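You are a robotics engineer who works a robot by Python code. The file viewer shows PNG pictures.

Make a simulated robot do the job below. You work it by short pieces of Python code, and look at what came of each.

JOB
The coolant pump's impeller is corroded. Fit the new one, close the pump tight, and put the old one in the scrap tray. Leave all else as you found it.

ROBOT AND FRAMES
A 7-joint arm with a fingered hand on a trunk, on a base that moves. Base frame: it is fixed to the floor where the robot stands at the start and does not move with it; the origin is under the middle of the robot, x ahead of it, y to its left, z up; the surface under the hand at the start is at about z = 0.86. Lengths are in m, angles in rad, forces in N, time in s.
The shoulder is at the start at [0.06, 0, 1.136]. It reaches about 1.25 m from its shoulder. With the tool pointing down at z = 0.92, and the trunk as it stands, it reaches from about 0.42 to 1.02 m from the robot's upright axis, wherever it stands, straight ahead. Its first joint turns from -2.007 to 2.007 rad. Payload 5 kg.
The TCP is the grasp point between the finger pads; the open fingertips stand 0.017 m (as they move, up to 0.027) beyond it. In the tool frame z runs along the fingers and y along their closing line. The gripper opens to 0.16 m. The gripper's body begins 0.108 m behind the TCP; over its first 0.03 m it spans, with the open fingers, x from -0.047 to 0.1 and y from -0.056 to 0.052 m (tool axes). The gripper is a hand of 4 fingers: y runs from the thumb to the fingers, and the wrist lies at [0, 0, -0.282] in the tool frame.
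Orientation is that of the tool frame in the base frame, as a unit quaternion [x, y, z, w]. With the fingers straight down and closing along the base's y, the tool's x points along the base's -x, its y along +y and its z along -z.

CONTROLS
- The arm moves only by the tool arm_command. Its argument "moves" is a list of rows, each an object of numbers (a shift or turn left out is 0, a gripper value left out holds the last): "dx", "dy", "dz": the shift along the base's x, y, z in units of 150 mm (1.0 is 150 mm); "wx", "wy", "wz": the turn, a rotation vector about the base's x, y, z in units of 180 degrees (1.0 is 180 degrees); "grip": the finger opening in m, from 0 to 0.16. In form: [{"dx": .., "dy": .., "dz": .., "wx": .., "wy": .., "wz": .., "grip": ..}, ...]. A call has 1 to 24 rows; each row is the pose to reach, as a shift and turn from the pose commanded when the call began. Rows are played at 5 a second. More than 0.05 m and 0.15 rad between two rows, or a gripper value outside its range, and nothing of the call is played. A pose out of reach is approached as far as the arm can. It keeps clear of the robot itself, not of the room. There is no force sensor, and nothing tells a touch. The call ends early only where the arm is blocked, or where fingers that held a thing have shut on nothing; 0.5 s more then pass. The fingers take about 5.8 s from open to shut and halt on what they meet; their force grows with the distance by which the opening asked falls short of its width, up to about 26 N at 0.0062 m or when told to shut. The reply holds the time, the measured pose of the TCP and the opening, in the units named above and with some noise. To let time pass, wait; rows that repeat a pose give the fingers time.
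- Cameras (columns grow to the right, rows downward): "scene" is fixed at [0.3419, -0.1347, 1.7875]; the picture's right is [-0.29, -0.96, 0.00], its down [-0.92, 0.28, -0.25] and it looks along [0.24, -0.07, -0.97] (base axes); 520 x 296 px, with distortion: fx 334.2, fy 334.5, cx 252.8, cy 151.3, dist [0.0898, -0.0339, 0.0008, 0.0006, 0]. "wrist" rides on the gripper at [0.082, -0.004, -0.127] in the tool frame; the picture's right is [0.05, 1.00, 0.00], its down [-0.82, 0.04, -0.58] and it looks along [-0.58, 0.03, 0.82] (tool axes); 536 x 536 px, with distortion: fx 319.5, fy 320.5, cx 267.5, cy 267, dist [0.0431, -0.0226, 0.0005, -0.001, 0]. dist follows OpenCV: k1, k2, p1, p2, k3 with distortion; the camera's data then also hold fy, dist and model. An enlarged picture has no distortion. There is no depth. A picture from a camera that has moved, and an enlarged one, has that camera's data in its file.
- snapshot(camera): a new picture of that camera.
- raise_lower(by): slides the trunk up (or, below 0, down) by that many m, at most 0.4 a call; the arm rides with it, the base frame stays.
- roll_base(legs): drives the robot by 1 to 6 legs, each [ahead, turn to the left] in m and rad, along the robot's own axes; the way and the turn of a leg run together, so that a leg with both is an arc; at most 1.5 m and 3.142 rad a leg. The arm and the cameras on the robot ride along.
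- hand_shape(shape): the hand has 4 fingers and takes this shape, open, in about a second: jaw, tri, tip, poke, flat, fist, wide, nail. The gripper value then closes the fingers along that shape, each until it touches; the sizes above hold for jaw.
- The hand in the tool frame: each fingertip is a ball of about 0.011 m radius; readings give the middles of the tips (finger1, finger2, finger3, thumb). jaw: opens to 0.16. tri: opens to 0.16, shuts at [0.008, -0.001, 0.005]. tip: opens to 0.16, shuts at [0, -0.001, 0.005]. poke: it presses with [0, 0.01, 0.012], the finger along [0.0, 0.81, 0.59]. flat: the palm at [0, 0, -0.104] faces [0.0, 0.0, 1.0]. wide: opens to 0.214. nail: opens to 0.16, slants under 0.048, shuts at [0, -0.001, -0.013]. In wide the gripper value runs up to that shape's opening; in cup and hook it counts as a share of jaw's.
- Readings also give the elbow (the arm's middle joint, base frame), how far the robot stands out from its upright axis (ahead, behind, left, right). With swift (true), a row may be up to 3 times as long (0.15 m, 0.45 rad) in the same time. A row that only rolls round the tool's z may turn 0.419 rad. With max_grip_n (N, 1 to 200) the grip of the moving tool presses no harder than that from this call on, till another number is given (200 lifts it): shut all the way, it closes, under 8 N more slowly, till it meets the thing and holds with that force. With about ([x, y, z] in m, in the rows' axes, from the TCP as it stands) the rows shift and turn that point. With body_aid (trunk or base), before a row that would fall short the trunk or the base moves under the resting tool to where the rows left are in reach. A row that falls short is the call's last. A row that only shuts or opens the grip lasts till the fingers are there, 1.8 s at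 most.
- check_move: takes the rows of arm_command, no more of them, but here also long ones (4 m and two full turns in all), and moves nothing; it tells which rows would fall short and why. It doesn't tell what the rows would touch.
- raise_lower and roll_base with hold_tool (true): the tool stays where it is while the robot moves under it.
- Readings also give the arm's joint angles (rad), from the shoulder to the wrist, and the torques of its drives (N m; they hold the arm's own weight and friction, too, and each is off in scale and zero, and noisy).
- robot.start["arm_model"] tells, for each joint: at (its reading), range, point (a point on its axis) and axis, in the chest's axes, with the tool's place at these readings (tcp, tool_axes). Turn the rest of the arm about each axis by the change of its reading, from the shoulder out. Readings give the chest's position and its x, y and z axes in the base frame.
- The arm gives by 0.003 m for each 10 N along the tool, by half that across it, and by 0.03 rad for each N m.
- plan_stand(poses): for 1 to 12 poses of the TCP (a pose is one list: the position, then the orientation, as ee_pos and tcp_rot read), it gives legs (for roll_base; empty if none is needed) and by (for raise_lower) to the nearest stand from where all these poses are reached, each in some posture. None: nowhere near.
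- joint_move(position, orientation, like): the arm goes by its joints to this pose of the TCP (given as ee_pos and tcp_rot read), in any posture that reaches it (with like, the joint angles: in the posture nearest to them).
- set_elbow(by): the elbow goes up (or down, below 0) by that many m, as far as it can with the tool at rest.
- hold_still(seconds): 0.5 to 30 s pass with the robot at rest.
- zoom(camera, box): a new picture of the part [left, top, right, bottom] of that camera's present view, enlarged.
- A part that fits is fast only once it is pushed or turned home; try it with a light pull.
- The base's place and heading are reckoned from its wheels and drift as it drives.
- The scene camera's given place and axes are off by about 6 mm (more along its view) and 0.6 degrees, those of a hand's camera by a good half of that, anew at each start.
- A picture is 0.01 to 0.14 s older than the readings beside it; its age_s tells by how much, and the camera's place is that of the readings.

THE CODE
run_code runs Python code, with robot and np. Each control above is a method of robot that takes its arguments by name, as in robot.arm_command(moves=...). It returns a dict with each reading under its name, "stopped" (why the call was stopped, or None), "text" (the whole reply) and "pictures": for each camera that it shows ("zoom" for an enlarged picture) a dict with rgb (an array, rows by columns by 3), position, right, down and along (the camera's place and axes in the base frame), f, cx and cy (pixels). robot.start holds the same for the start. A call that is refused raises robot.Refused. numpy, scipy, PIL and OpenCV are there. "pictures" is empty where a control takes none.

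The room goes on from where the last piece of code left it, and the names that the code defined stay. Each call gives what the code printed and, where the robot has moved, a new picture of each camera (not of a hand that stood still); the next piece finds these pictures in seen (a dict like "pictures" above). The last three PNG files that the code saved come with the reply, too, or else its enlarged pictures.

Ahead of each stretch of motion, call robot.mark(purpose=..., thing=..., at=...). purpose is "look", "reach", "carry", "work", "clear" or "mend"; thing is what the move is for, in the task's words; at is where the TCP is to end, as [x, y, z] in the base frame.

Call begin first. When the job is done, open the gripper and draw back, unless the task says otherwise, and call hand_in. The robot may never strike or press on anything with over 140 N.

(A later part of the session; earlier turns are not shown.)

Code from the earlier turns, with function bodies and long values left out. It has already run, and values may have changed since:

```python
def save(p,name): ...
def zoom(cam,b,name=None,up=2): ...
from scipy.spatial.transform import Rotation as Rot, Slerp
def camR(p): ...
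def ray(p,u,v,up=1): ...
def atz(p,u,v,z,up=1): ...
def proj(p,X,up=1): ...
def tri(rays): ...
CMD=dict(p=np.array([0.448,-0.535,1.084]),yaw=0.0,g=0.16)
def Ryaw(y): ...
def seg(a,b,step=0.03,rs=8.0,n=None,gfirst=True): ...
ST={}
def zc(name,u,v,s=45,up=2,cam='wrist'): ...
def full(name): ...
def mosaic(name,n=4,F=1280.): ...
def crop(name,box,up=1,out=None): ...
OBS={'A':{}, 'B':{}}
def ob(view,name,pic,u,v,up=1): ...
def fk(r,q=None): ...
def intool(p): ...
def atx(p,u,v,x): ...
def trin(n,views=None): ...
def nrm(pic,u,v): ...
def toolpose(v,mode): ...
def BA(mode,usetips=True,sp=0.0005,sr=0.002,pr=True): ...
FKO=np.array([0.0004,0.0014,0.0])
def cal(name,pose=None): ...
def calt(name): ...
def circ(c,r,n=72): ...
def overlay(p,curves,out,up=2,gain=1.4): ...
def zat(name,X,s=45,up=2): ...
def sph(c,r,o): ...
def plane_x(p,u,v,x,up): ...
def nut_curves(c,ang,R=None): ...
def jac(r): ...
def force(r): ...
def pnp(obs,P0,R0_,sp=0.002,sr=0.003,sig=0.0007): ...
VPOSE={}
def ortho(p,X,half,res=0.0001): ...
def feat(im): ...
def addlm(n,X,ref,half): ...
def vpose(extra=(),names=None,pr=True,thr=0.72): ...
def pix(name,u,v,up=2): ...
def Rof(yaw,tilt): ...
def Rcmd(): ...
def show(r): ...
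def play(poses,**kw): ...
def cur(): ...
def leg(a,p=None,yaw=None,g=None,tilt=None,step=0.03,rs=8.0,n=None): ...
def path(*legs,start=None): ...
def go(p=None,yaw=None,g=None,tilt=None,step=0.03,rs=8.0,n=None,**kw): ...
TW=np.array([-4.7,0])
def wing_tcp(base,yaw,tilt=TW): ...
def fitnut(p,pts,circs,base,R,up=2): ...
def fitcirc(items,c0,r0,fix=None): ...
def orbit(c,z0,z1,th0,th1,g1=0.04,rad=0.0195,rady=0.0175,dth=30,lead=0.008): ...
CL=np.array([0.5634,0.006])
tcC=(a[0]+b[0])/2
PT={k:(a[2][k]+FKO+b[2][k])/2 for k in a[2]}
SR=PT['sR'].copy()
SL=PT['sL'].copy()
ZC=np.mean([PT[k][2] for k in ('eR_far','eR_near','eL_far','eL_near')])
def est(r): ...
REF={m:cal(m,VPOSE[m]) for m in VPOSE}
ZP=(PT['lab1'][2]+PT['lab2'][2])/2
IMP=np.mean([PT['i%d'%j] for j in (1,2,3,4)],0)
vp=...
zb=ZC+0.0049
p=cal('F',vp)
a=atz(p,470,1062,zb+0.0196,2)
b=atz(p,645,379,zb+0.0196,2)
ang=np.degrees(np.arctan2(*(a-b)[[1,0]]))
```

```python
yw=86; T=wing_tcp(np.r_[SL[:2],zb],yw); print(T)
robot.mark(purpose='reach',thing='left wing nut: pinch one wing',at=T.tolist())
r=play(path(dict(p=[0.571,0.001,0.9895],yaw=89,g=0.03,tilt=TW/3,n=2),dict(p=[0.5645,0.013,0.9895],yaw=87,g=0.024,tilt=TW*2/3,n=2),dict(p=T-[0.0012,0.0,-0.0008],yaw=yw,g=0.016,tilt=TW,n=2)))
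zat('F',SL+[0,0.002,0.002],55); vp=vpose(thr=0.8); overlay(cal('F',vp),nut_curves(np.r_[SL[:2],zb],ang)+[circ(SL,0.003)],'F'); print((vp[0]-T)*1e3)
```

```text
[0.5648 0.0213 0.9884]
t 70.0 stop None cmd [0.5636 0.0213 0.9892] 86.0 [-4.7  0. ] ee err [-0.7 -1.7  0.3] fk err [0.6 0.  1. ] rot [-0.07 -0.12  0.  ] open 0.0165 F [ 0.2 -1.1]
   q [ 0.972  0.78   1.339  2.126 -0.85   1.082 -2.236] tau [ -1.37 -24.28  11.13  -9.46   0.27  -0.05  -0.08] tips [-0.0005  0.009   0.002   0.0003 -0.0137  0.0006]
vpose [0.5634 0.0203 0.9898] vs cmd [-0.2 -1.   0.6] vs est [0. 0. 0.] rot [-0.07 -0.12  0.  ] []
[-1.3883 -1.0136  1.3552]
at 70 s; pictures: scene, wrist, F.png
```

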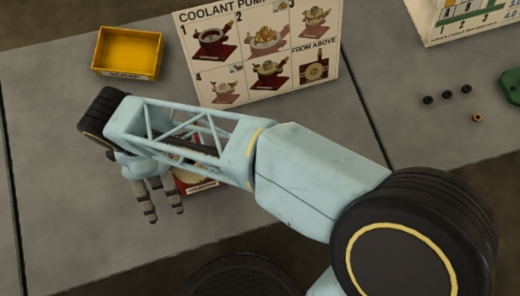

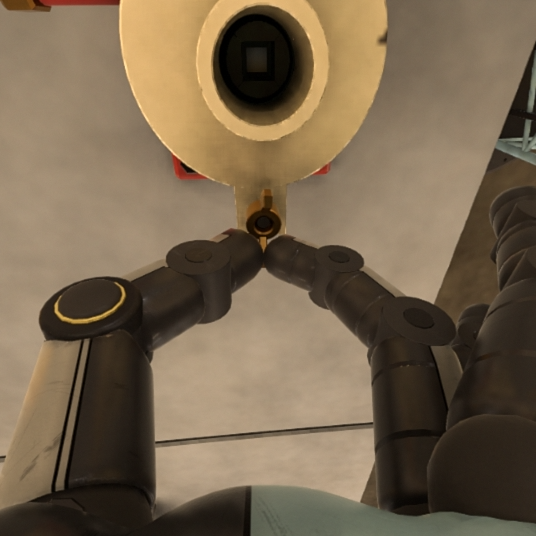

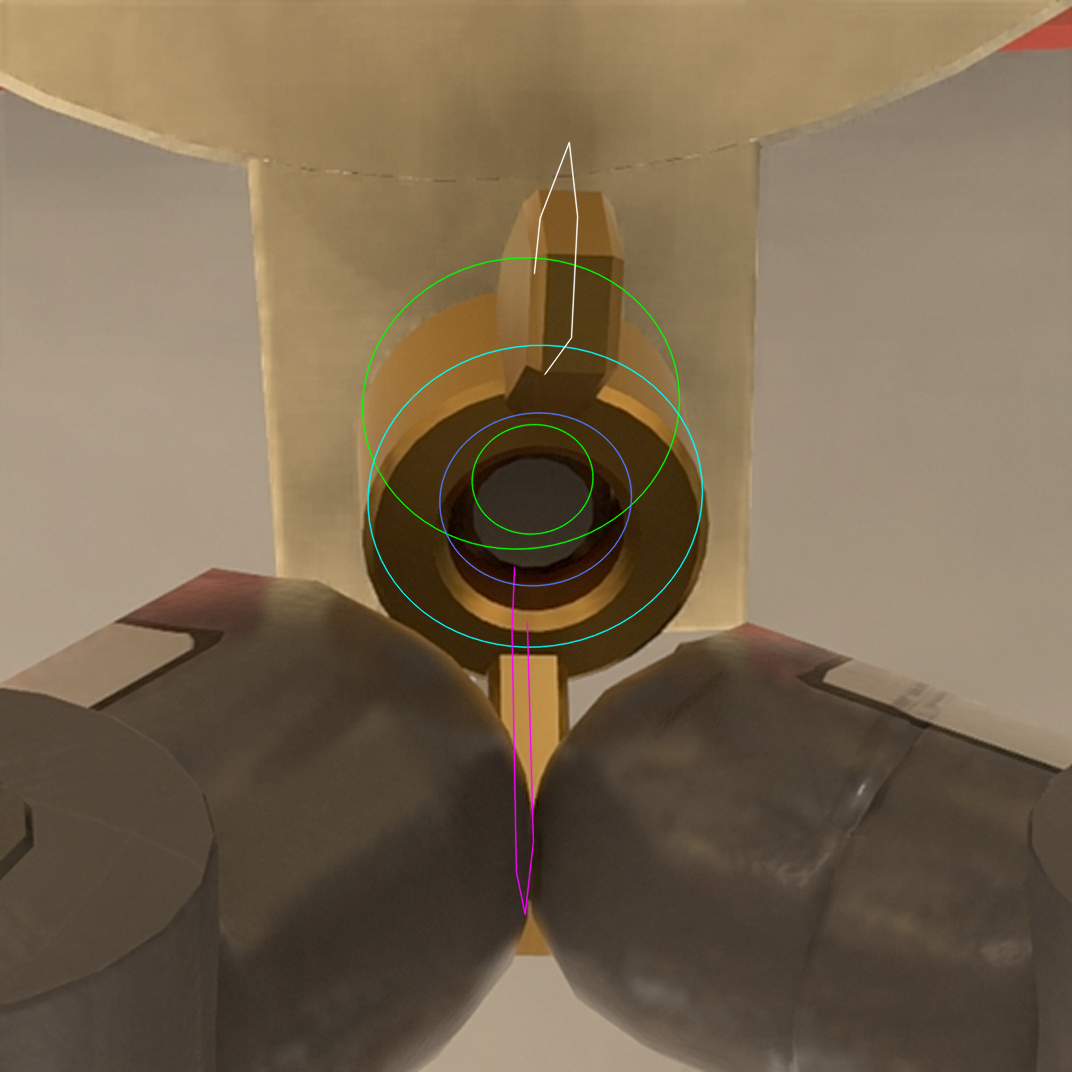

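```python
tA,tC,tD,tG,tH=[cal(m+'_c',VPOSE[m]) for m in ('MA','MC','MD','MG','MH')]
TI=fitcirc([(tA,1,[(331,460),(552,490),(432,358),(452,600)]),(tC,1,[(460,895),(655,897),(557,824),(557,969)]),(tD,1,[(851,1052),(1081,1052),(965,979),(965,1125)]),(tG,1,[(697,790),(840,921),(880,586)]),(tH,1,[(356,900),(270,969),(255,820)])],[0.563,-0.0575,0.988],0.0165)
TO=fitcirc([(tA,1,[(297,455),(450,633)]),(tC,1,[(429,895),(687,897),(557,987)]),(tD,1,[(816,1052),(1118,1052),(965,1146)]),(tG,1,[(643,800),(830,964)]),(tH,1,[(270,990)])],TI[:3],0.0215,{2:(TI[2]-0.0005,0.0002)})
zc('F2',262,70,75)
tubes=[circ(TI[:3],TI[3]),circ(TO[:3],TO[3])]
vp=vpose([(SL,pix('F',533,513)),(PT['jL_far'],pix('F',256,158))],thr=0.8)
overlay(cal('F2',vp),tubes,'F2')
```

```text
circle [ 0.5631 -0.0569  0.9958  0.016 ] rms mm 0.21
circle [ 0.563  -0.0569  0.9957  0.0209] rms mm 0.19
vpose [0.5633 0.0188 0.9889] vs cmd [-0.3 -2.5 -0.3] vs est [-0.1 -1.5 -0.8] rot [-0.09 -0.06 -0.08] [('x', 1.0), ('x', 1.0)]
at 70 s; pictures: F2.png
```

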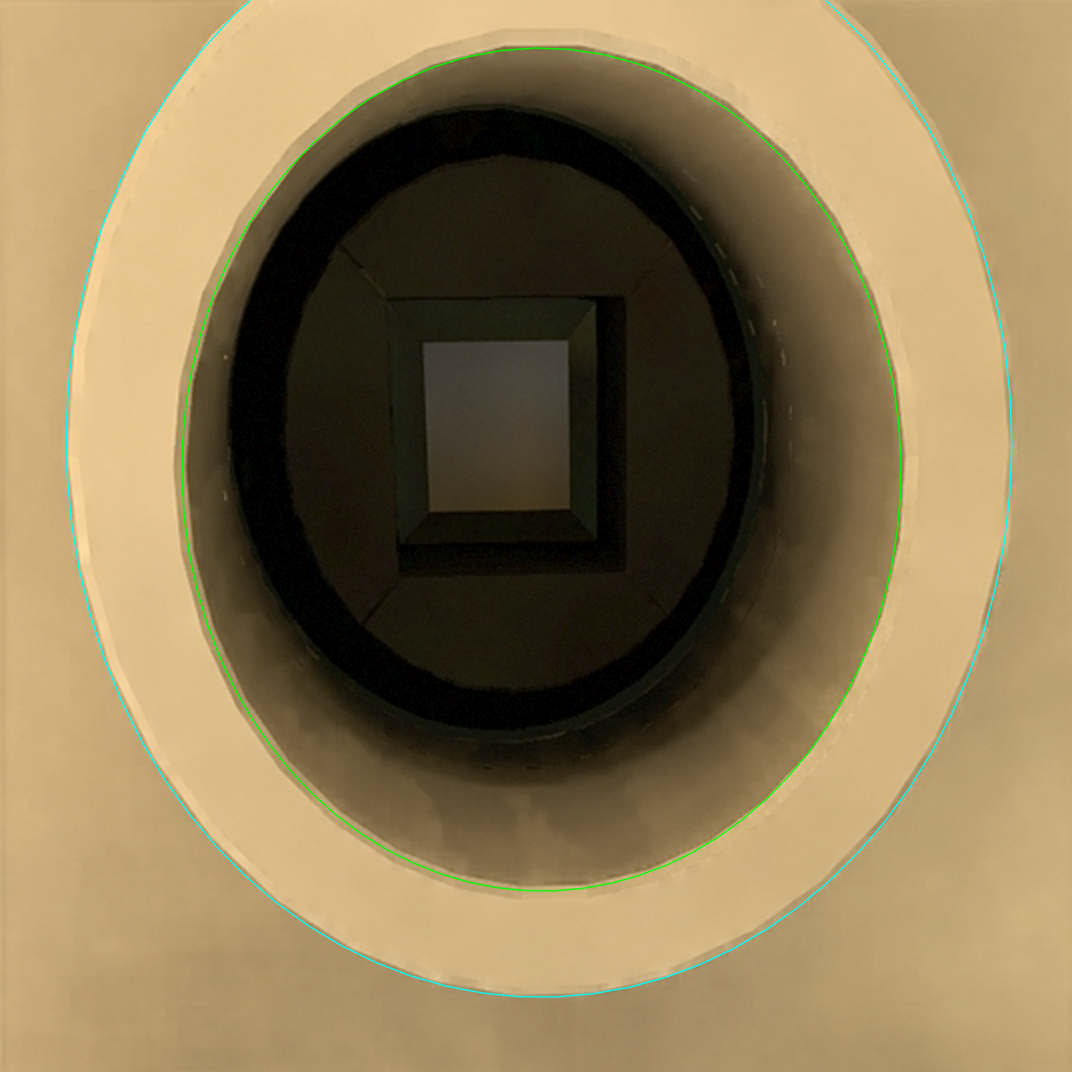

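```python
robot.mark(purpose='mend',thing='left wing nut: pinch the wing lower',at=T.tolist())
r=play(path(dict(g=0.021,n=1),dict(p=CMD['p']+[0.001,0.0027,-0.0006],n=2)))
zat('F',SL+[0,0.002,0.002],55); overlay(cal('F'),nut_curves(np.r_[SL[:2],zb],ang)+[circ(SL,0.003)],'F')
```

```text
t 71.4 stop None cmd [0.5646 0.024  0.9886] 86.0 [-4.7  0. ] ee err [-0.5 -0.4 -1. ] fk err [0.8 0.8 0.1] rot [-0.03 -0.09 -0.  ] open 0.0191 F [ 1.  -0.1]
   q [ 0.963  0.782  1.335  2.124 -0.85   1.08  -2.231] tau [ -1.06 -24.32  11.95  -8.41   0.25   0.3   -0.03] tips [ 0.0007  0.0114  0.002   0.0001 -0.0151  0.001 ]
at 71 s; pictures: scene, wrist, F.png
```

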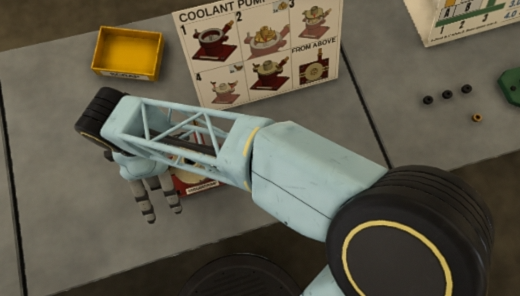

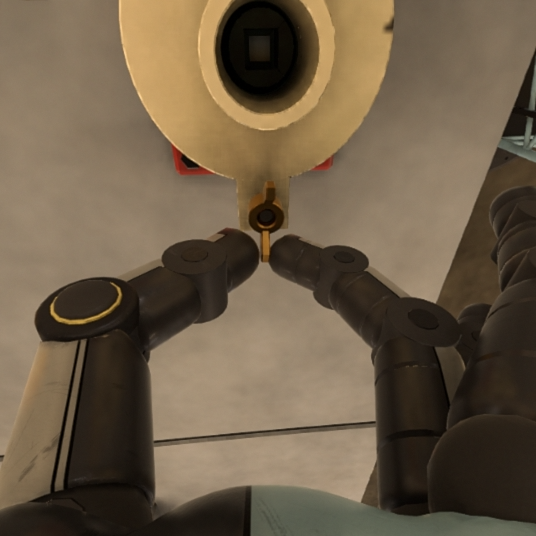

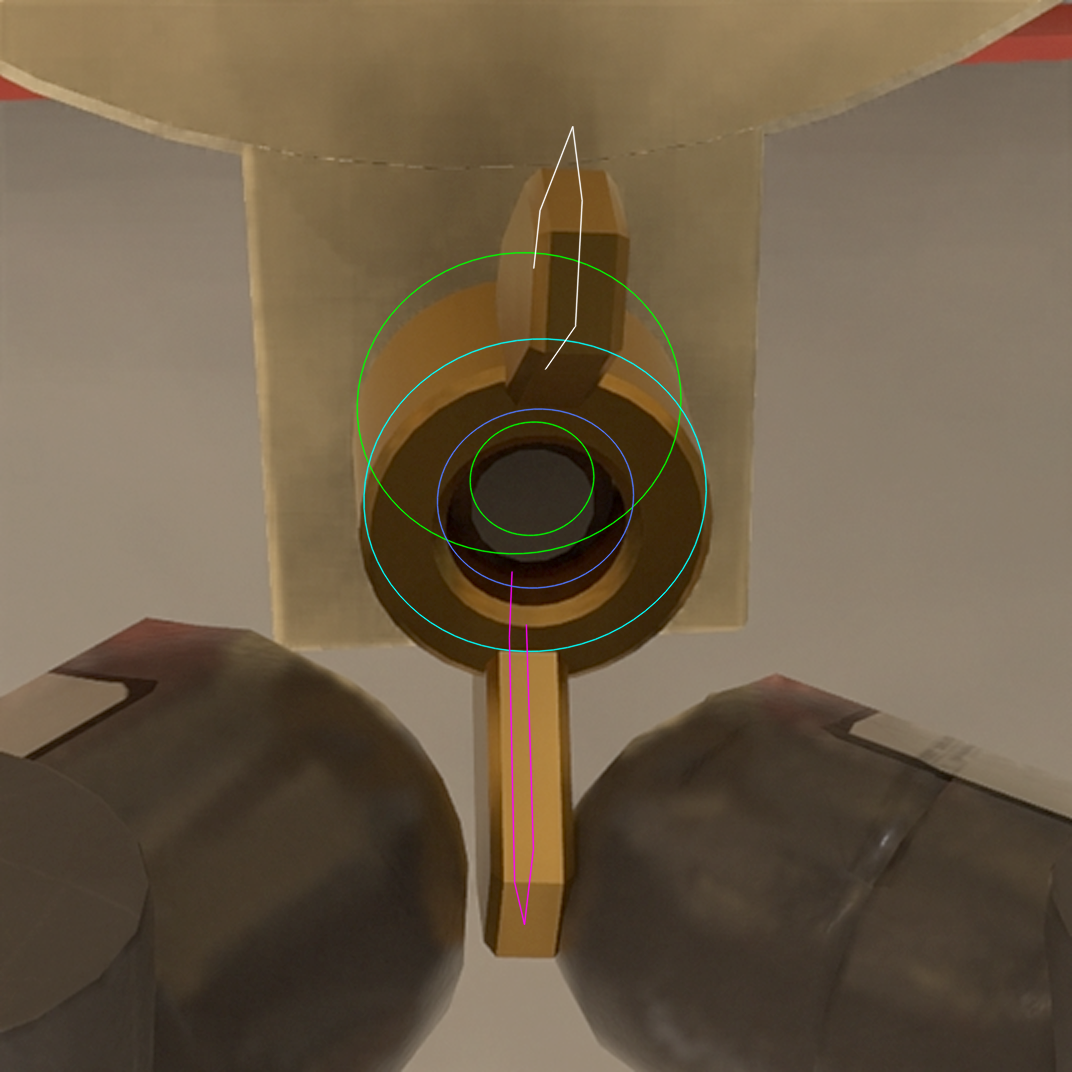

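```python
r=play(path(dict(p=CMD['p']+[-0.0002,-0.0012,0.0],g=0.026,n=3)))
zat('F',SL+[0,0.002,0.002],55); overlay(cal('F'),nut_curves(np.r_[SL[:2],zb],ang)+[circ(SL,0.003)],'F')
```

```text
t 72.7 stop None cmd [0.5644 0.0228 0.9886] 86.0 [-4.7  0. ] ee err [-0.2  0.8 -1.2] fk err [1.1 2.1 0. ] rot [-0.03 -0.09 -0.01] open 0.025 F [ 1.2 -0.2]
   q [ 0.963  0.782  1.335  2.124 -0.85   1.08  -2.231] tau [ -0.25 -24.66  11.24  -8.43   0.3    0.32  -0.22] tips [ 0.      0.023   0.0061 -0.0007 -0.0246  0.004 ]
at 73 s; pictures: scene, wrist, F.png
```

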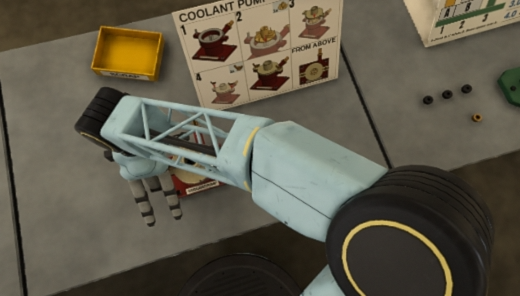

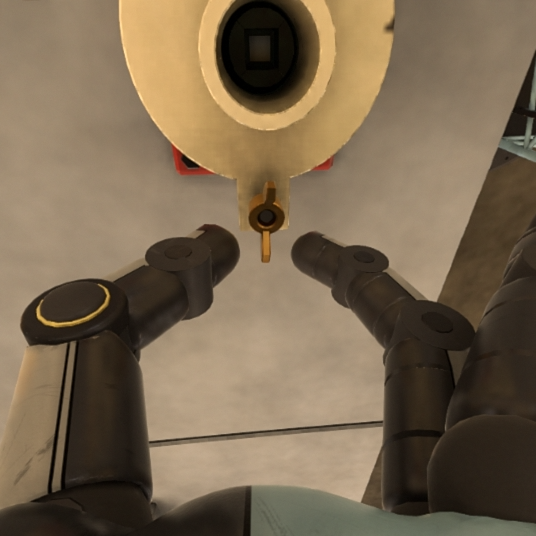

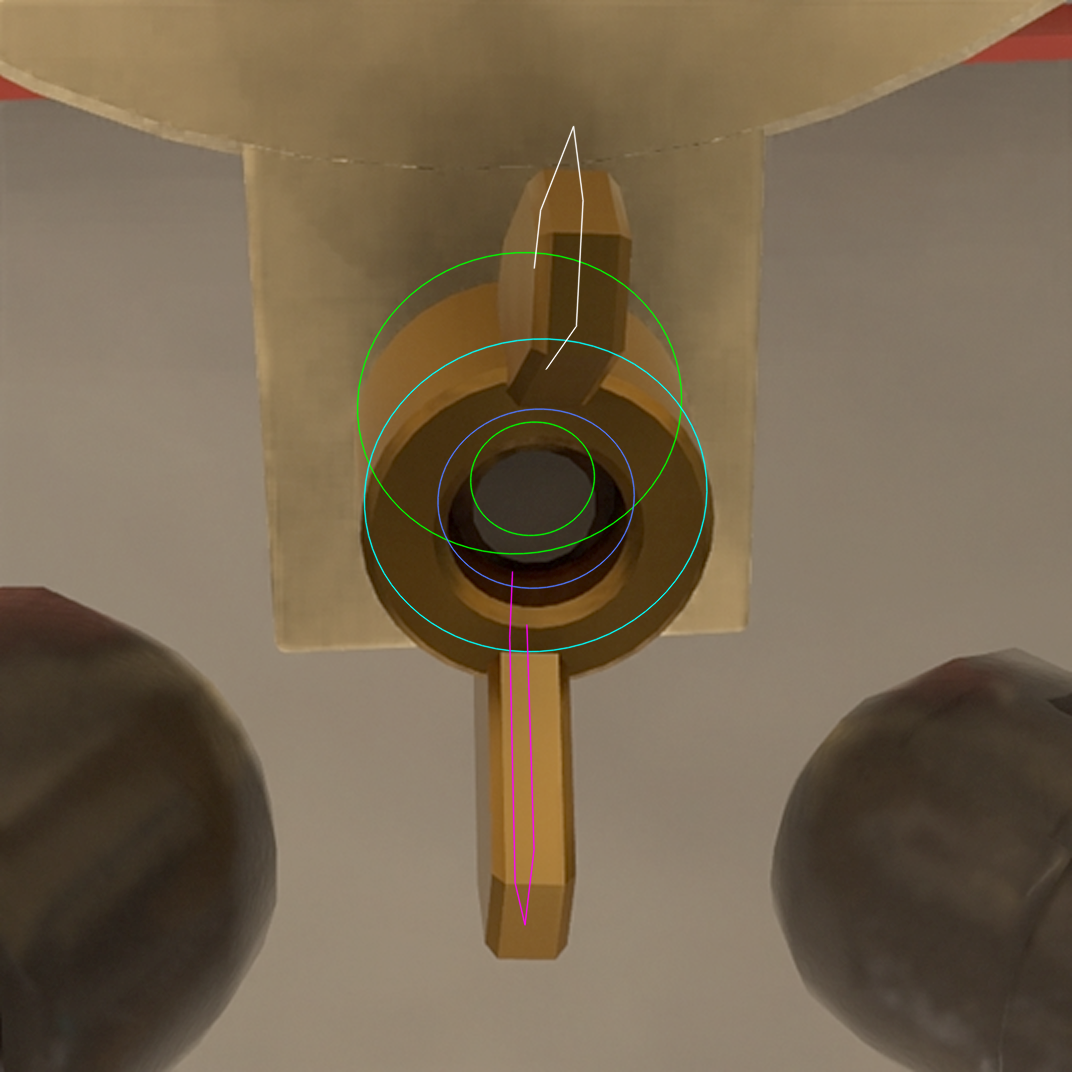

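```python
robot.mark(purpose='reach',thing='left wing nut: pinch one wing',at=T.tolist())
r=play(path(dict(p=CMD['p']+[0,-0.0012,0.0003],g=0.0,n=2),dict(g=0.0,n=1)),max_grip_n=14)
zat('F',SL+[0,0.002,0.002],55); overlay(cal('F'),nut_curves(np.r_[SL[:2],zb],ang)+[circ(SL,0.003)],'F')
```

```text
t 74.6 stop None cmd [0.5644 0.0216 0.9889] 86.0 [-4.7  0. ] ee err [-0.4 -0.  -1.2] fk err [1.4 2.  0.3] rot [-0.03 -0.05 -0.1 ] open 0.0005 F [ 0.3 -0.2]
   q [ 0.965  0.782  1.335  2.122 -0.848  1.082 -2.232] tau [  0.35 -24.77  12.82 -10.78   0.13   0.16  -0.02] tips [ 0.      0.0105  0.0064  0.0002 -0.0117  0.0035]
at 75 s; pictures: scene, wrist, F.png
```

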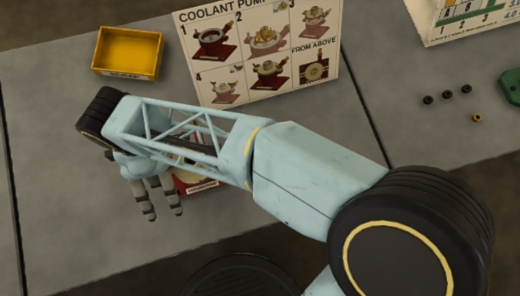

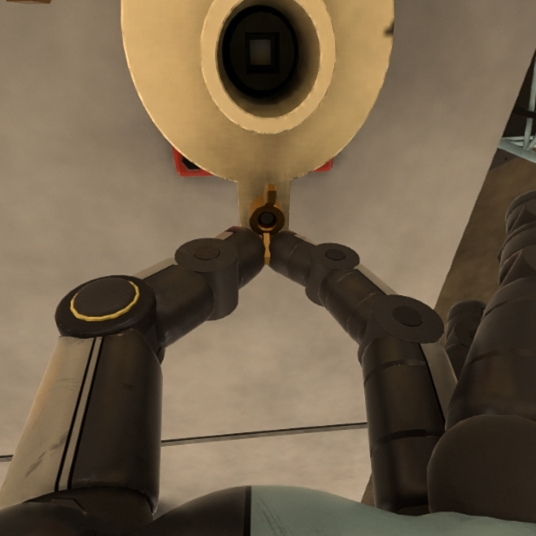

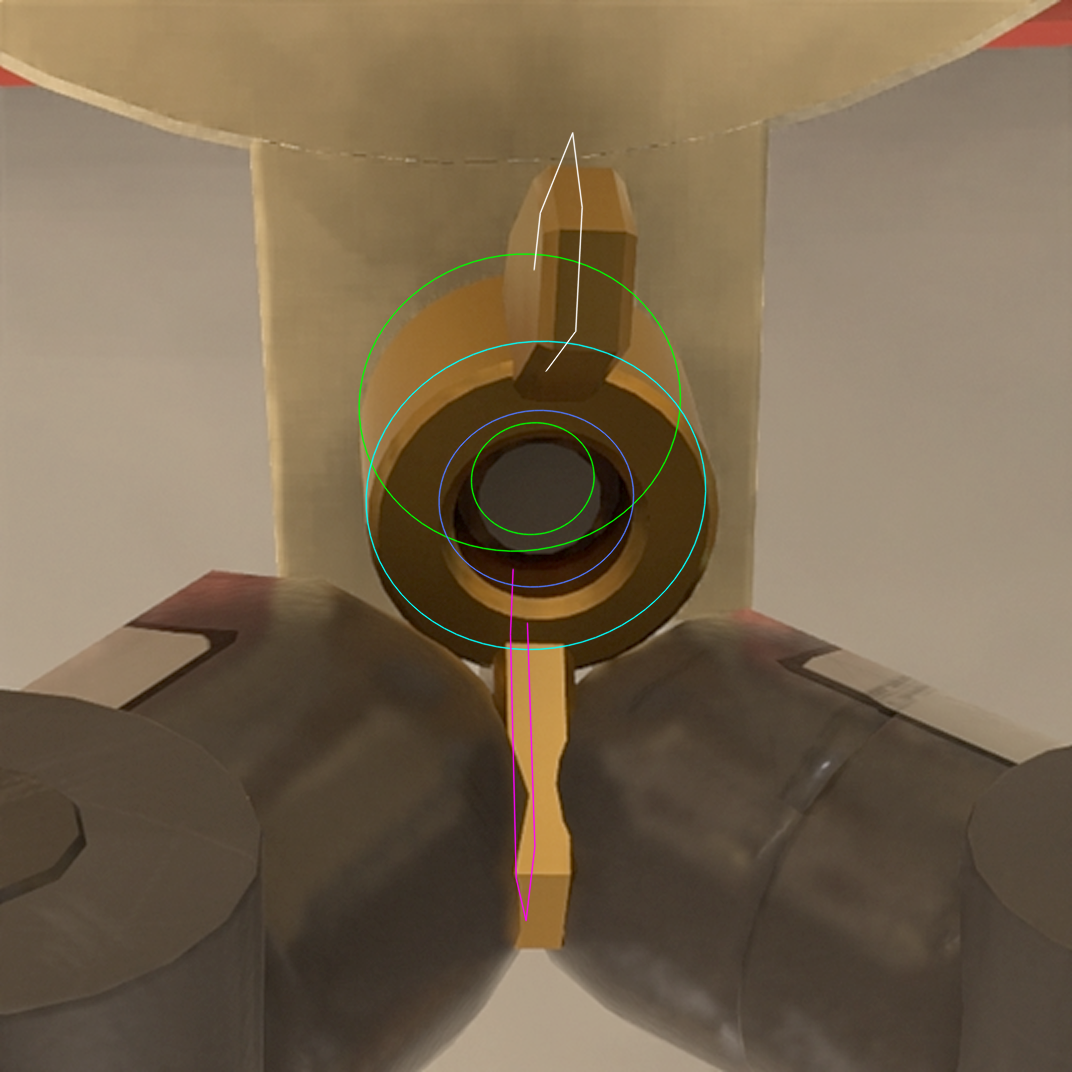

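```python
def about(c,dyaw,dz=0.0,rs=8.0,start=None):
    p,y,g,t=start or cur(); n=int(np.ceil(abs(dyaw)/rs-1e-9)); c=np.r_[c[:2],0]
    return [(c+Rot.from_euler('z',dyaw*i/n,degrees=True).apply(p-c)+[0,0,dz*i/n],y+dyaw*i/n,g,t) for i in range(1,n+1)]
robot.mark(purpose='work',thing='left wing nut: last turn off the thread',at=[0.556,0.020,0.994])
ps=about(SL,31,0.0008); r=play(ps+leg(ps[-1],ps[-1][0]+[0,0,0.004],n=2))
zat('F',SL+[0,0.002,0.004],55); overlay(cal('F'),nut_curves(np.r_[SL[:2],zb+0.004],116)+[circ(SL,0.003)],'F')
```

```text
t 76.2 stop None cmd [0.5563 0.02   0.9937] 117.0 [-4.7  0. ] ee err [ 1.3 -0.5 -0.2] fk err [2.  1.2 0.7] rot [ 0.19 -0.01  0.29] open 0.0001 F [0.6 0.8]
   q [ 0.993  0.862  1.433  2.142 -0.949  1.185 -2.676] tau [  0.55 -26.03  12.86  -8.26   0.06   0.42   0.12] tips [ 0.0001  0.0096  0.006   0.0002 -0.0117  0.0035]
at 76 s; pictures: scene, wrist, F.png
```

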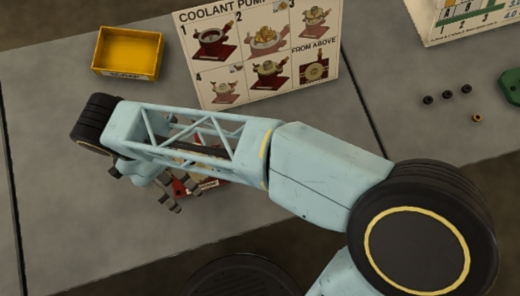

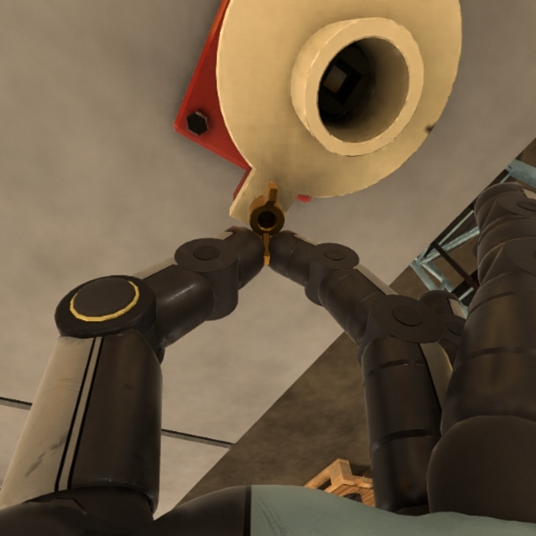

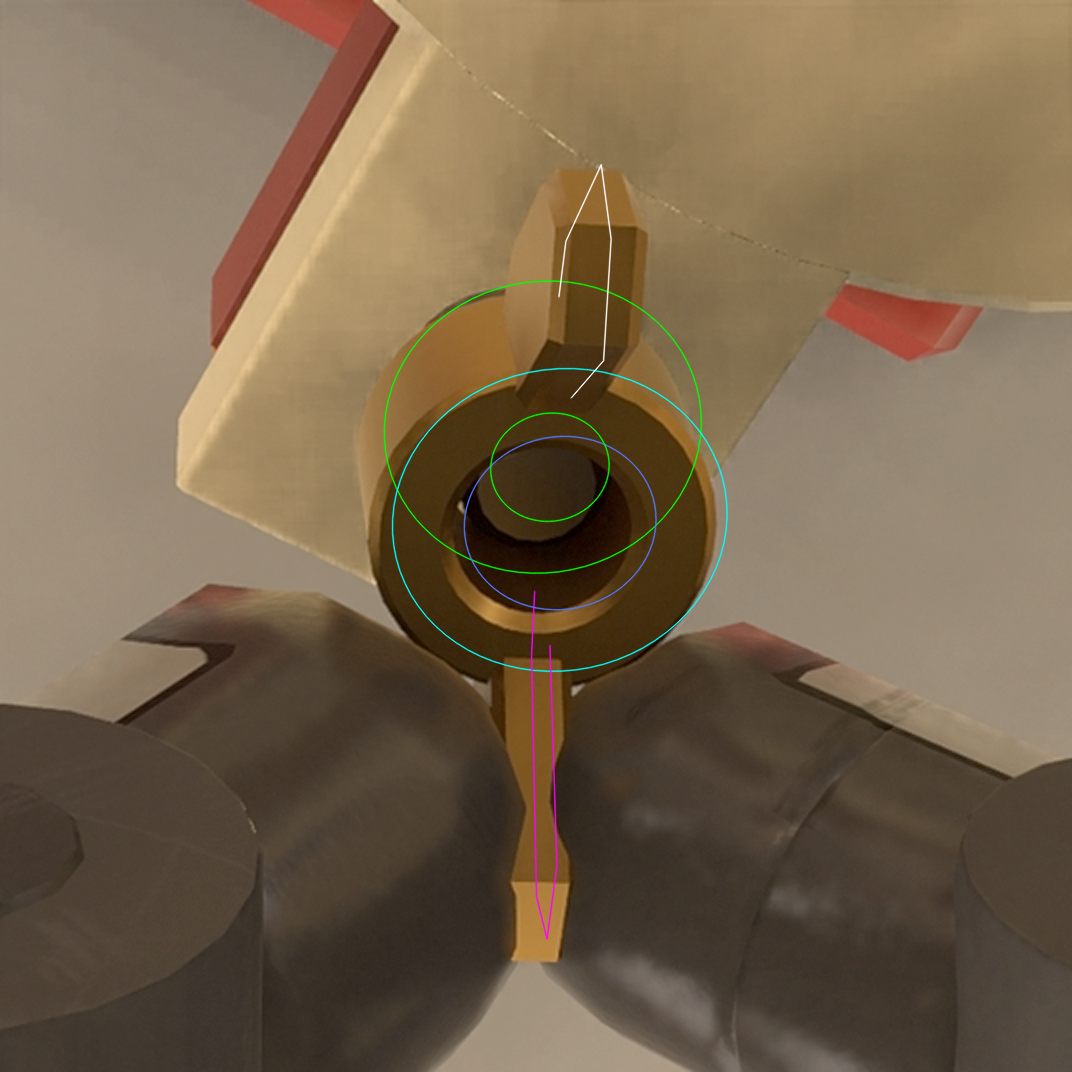

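```python
vp=vpose([(SL,pix('F',537,486)),(PT['eL_far'],pix('F',180,485)),(PT['jL_far'],pix('F',434,44))],thr=0.8)
c,Q=fitnut(cal('F',vp),dict(n_out=(603,226),n_in=(595,346),f_root=(533,659),f_in=(541,883),f_out=(535,962)),{(0.0105,0.005):[(442,540),(545,633),(647,530)],(0.010,0.0083):[(368,530),(717,520)],(0,0.0083):[(400,350),(480,298)]},np.r_[SL[:2],zb+0.004],Rot.from_euler('z',116,degrees=True))
NH2=(vp[1].T@(c-vp[0]),Rot.from_matrix(vp[1]).inv()*Q); print(NH2[0])
ZT=0.863
N2=np.array([0.630,0.140,ZT]); y2=90
T=N2+[0,0,0.0012]-Rof(y2,TW).apply(NH2[0]); print(T)
robot.mark(purpose='carry',thing='left wing nut: stand it on the bench',at=T.tolist())
r=play(path(dict(p=CMD['p']+[0,0,0.014],n=2),dict(p=[0.568,0.05,1.012],yaw=108,n=2),dict(p=[0.61,0.13,0.985],yaw=96,n=3),dict(p=T+[0,0,0.045],yaw=y2,n=3),dict(p=T+[0,0,0.012],n=2),dict(p=T,n=3)))
zat('F',N2+[0,0,0.015],50); vp=est(r); overlay(cal('F',vp),nut_curves(vp[0]+vp[1]@NH2[0],0,Rot.from_matrix(vp[1])*NH2[1]),'F'); print(vp[0]+vp[1]@NH2[0])
```

```text
vpose [0.5576 0.0188 0.9939] vs cmd [ 1.3 -1.1  0.2] vs est [-0.2 -1.3  0.1] rot [0.17 0.05 0.24] [('x', 2.7), ('x', 0.7), ('x', 1.5)]
nut base [0.5644 0.005  0.9755] axis [ 0.0105 -0.0585  0.9982] wing deg 115.2 rms 0.68
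[ 0.0155 -0.0012  0.0184]
[0.6303 0.1555 0.8826]
t 79.5 stop None cmd [0.6303 0.1555 0.8826] 90.0 [-4.7  0. ] ee err [ 0.4  0.  -0.7] fk err [1.2 1.8 0.2] rot [-0.06 -0.22  0.21] open 0.0001 F [ 0.7 -0.4]
   q [ 0.534  0.974  1.105  1.941 -1.004  1.026 -2.075] tau [ -0.21 -33.    13.12  -6.96   0.25   0.16  -0.24] tips [ 0.0001  0.0096  0.006   0.0002 -0.0117  0.0035]
[0.6308 0.1407 0.8639]
at 80 s; pictures: scene, wrist, F.png
```

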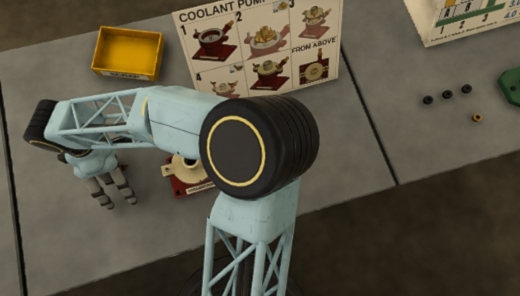

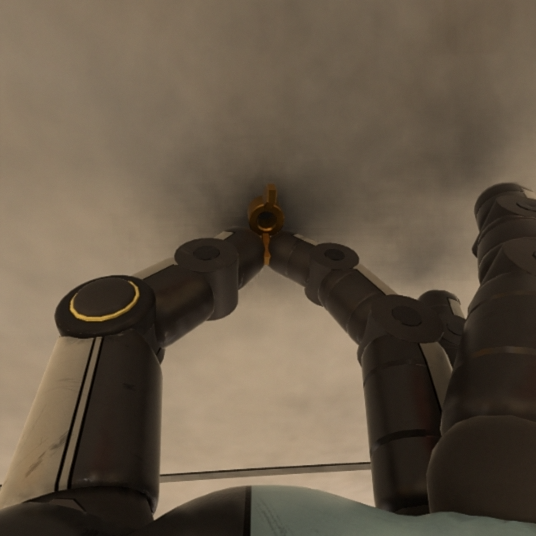

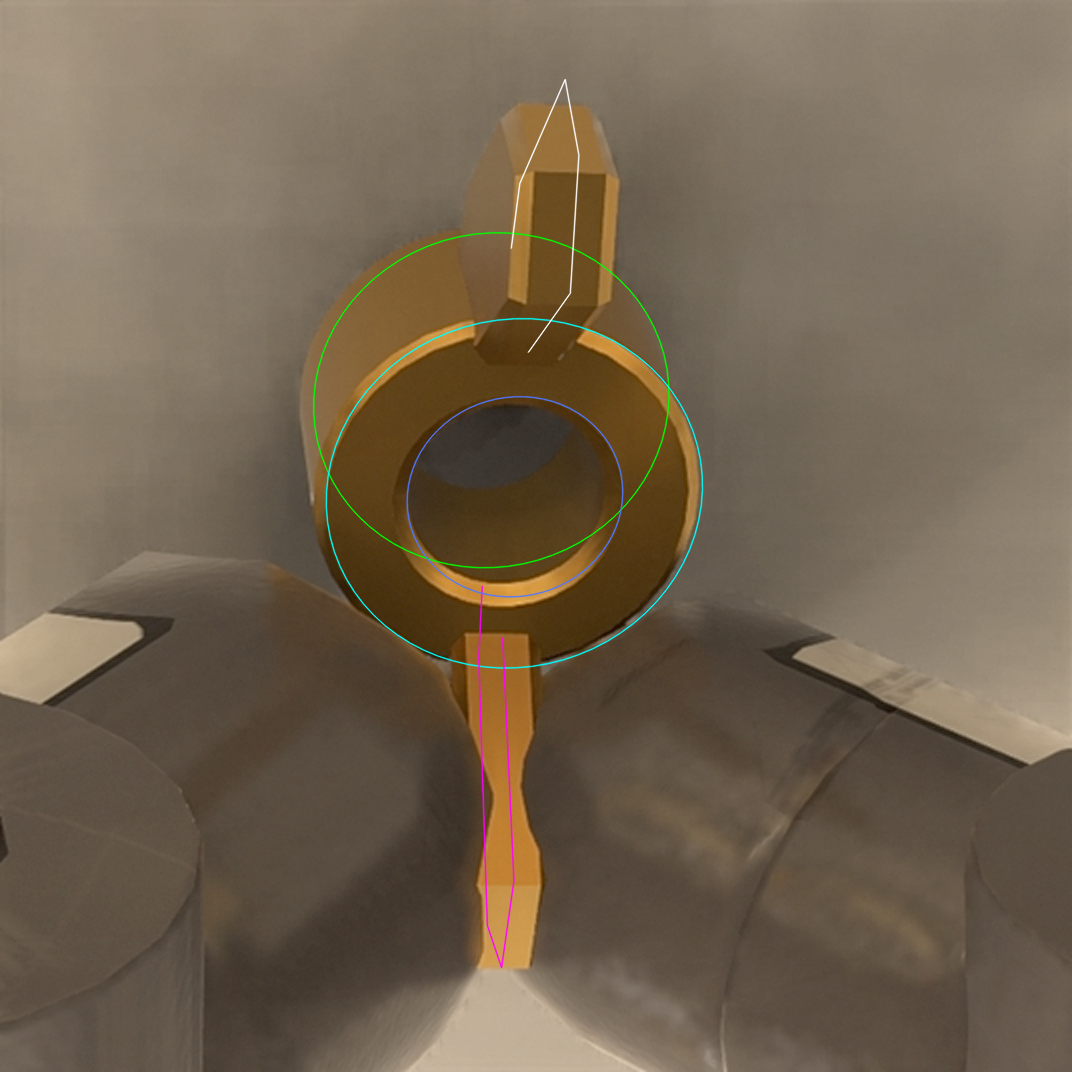

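```python
N2CMD=cur()
robot.mark(purpose='clear',thing='left wing nut',at=(CMD['p']+[0,0,0.04]).tolist())
r=play(path(dict(g=0.016,n=1),dict(p=CMD['p']+[0,0,0.04],g=0.03,n=3)))
zat('N2',N2+[0,0,0.012],45); overlay(cal('N2'),nut_curves(np.array([0.6308,0.1407,ZT]),90),'N2')
PC=np.array([0.563,-0.0571]); TC=np.array([-1.8,0])
robot.mark(purpose='reach',thing='pump cover, by its inlet tube',at=[PC[0],PC[1],0.989])
r=play(path(dict(p=[0.622,0.135,0.995],g=0.06,tilt=[-3.5,0],n=3),dict(p=[0.60,0.07,1.04],tilt=[-2.5,0],n=3),dict(p=[0.572,-0.025,1.045],tilt=TC,n=3),dict(p=[PC[0],PC[1],1.025],n=3)))
vp=vpose(thr=0.8); zat('F',TI[:3],100); overlay(cal('F',vp),tubes+[circ(SR,0.003),circ(SL,0.003)],'F')
```

```text
t 81.8 stop None cmd [0.6303 0.1555 0.9226] 90.0 [-4.7  0. ] ee err [ 0.9  0.6 -1.1] fk err [-0.2  2.  -0.4] rot [-0.09 -0.21  0.26] open 0.0294 F [1.  0.1]
   q [ 0.56   0.925  1.154  1.936 -0.944  1.068 -2.107] tau [ -0.64 -30.47  11.63  -8.63   0.25   0.31  -0.16] tips [ 0.0006  0.0256  0.0059  0.0005 -0.0275  0.004 ]
t 84.7 stop None cmd [ 0.563  -0.0571  1.025 ] 90.0 [-1.8  0. ] ee err [-0.7  2.  -1.7] fk err [-1.   3.4 -1.7] rot [0.18 0.3  0.29] open 0.0585 F [0.8 0.2]
   q [ 1.183  0.764  1.438  2.128 -0.853  1.119 -2.445] tau [  0.41 -22.47  11.9   -9.47   0.14   0.37  -0.01] tips [ 0.0007  0.0399  0.0061  0.0001 -0.0417  0.005 ]
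vpose [ 0.562  -0.0556  1.0231] vs cmd [-1.   1.5 -1.9] vs est [-0.2 -1.1 -0.2] rot [0.19 0.32 0.31] [('bRfar 0.92', 0.4), ('bRnear 0.83', 1.7), ('lab2 0.87', 0.5), ('txt0 0.99', 0.5), ('k1 0.81', 0.1)]
at 85 s; pictures: scene, wrist, N2.png, F.png
```

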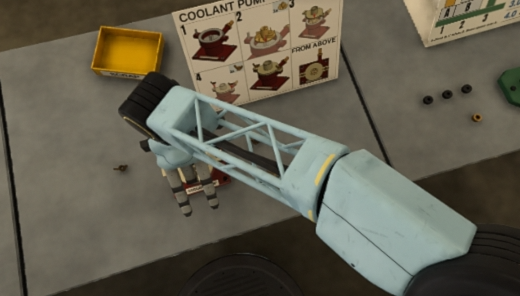

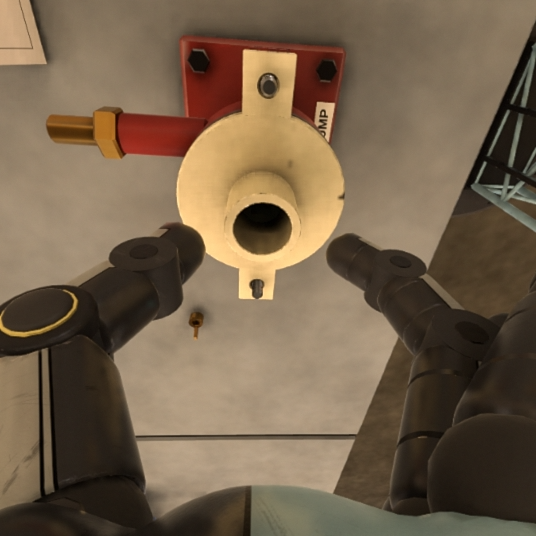

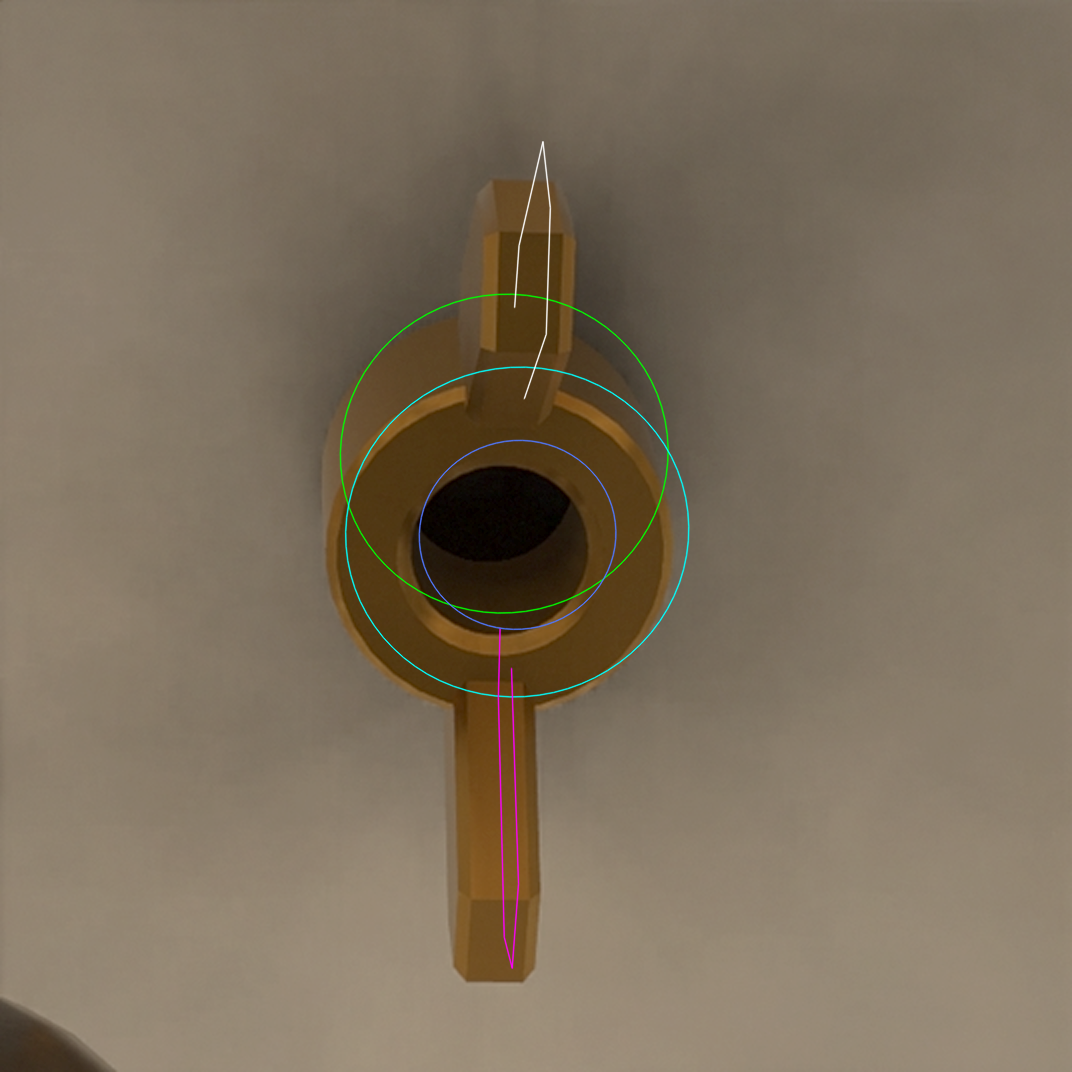

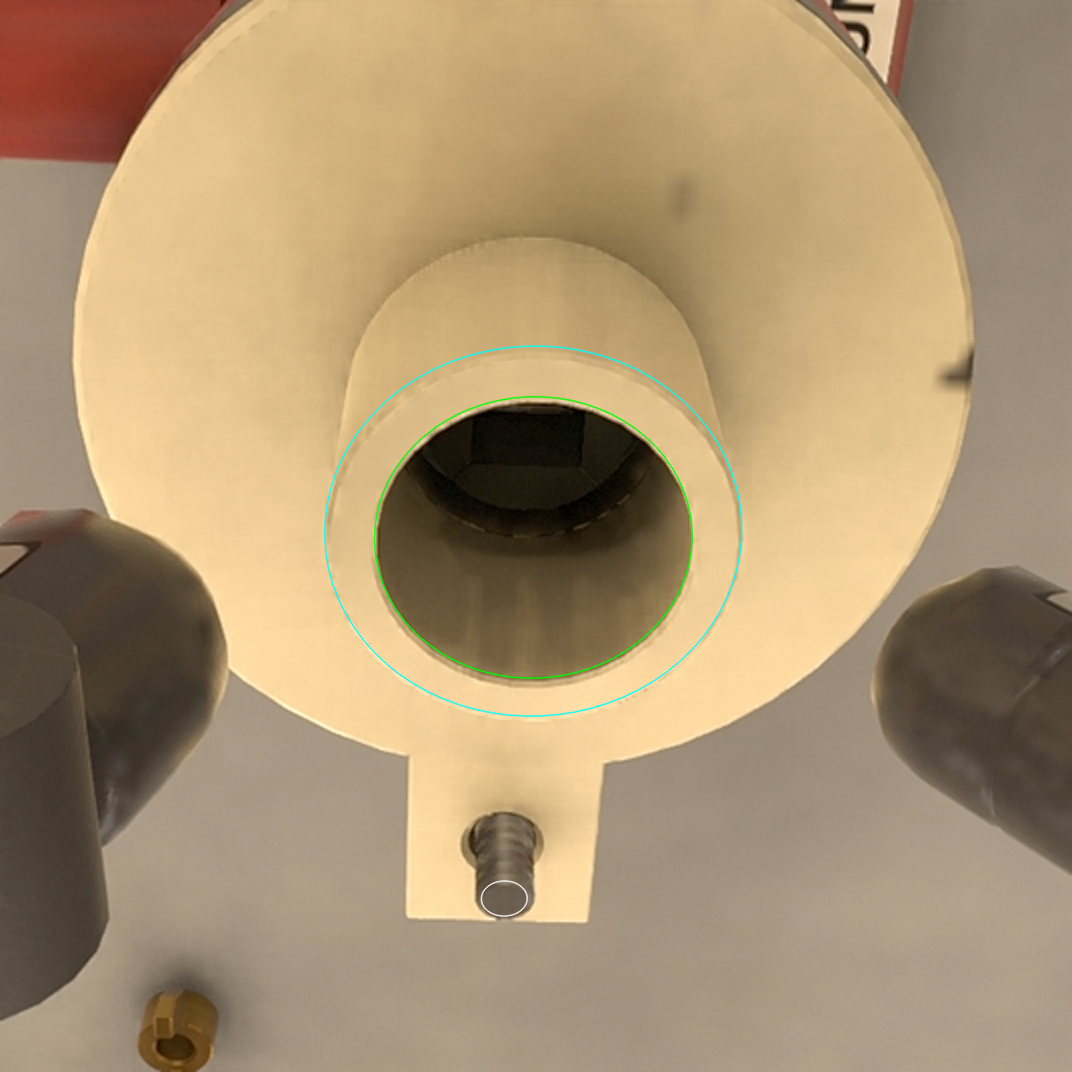

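```python
VP_I=vp; zat('N2b',N2+[0,0,0.012],45)
r=go([0.5628,-0.0577,0.990],g=0.054,step=0.012)
vp=vpose(thr=0.8); full('F'); overlay(cal('F',vp),tubes+[circ(SR,0.003),circ(SL,0.003)],'F')
```

```text
t 85.8 stop None cmd [ 0.5628 -0.0577  0.99  ] 90.0 [-1.8  0. ] ee err [ 1.7  2.1 -0.1] fk err [0.5 5.  0.2] rot [-0.02  0.04  0.18] open 0.0532 F [ 0.8 -0.7]
   q [ 1.141  0.787  1.372  2.152 -0.909  1.065 -2.407] tau [  0.48 -24.83  12.61  -9.39   0.31   0.17   0.01] tips [-0.0003  0.0381  0.0066  0.0004 -0.0402  0.004 ]
vpose [ 0.5637 -0.0553  0.9896] vs cmd [ 0.9  2.4 -0.4] vs est [-0.3 -0.9 -0.4] rot [0.01 0.05 0.25] [('bRfar 0.91', 0.4), ('bRnear 0.86', 2.2), ('lab2 0.87', 0.5), ('txt0 1.00', 0.6)]
at 86 s; pictures: scene, wrist, N2b.png, F.png
```

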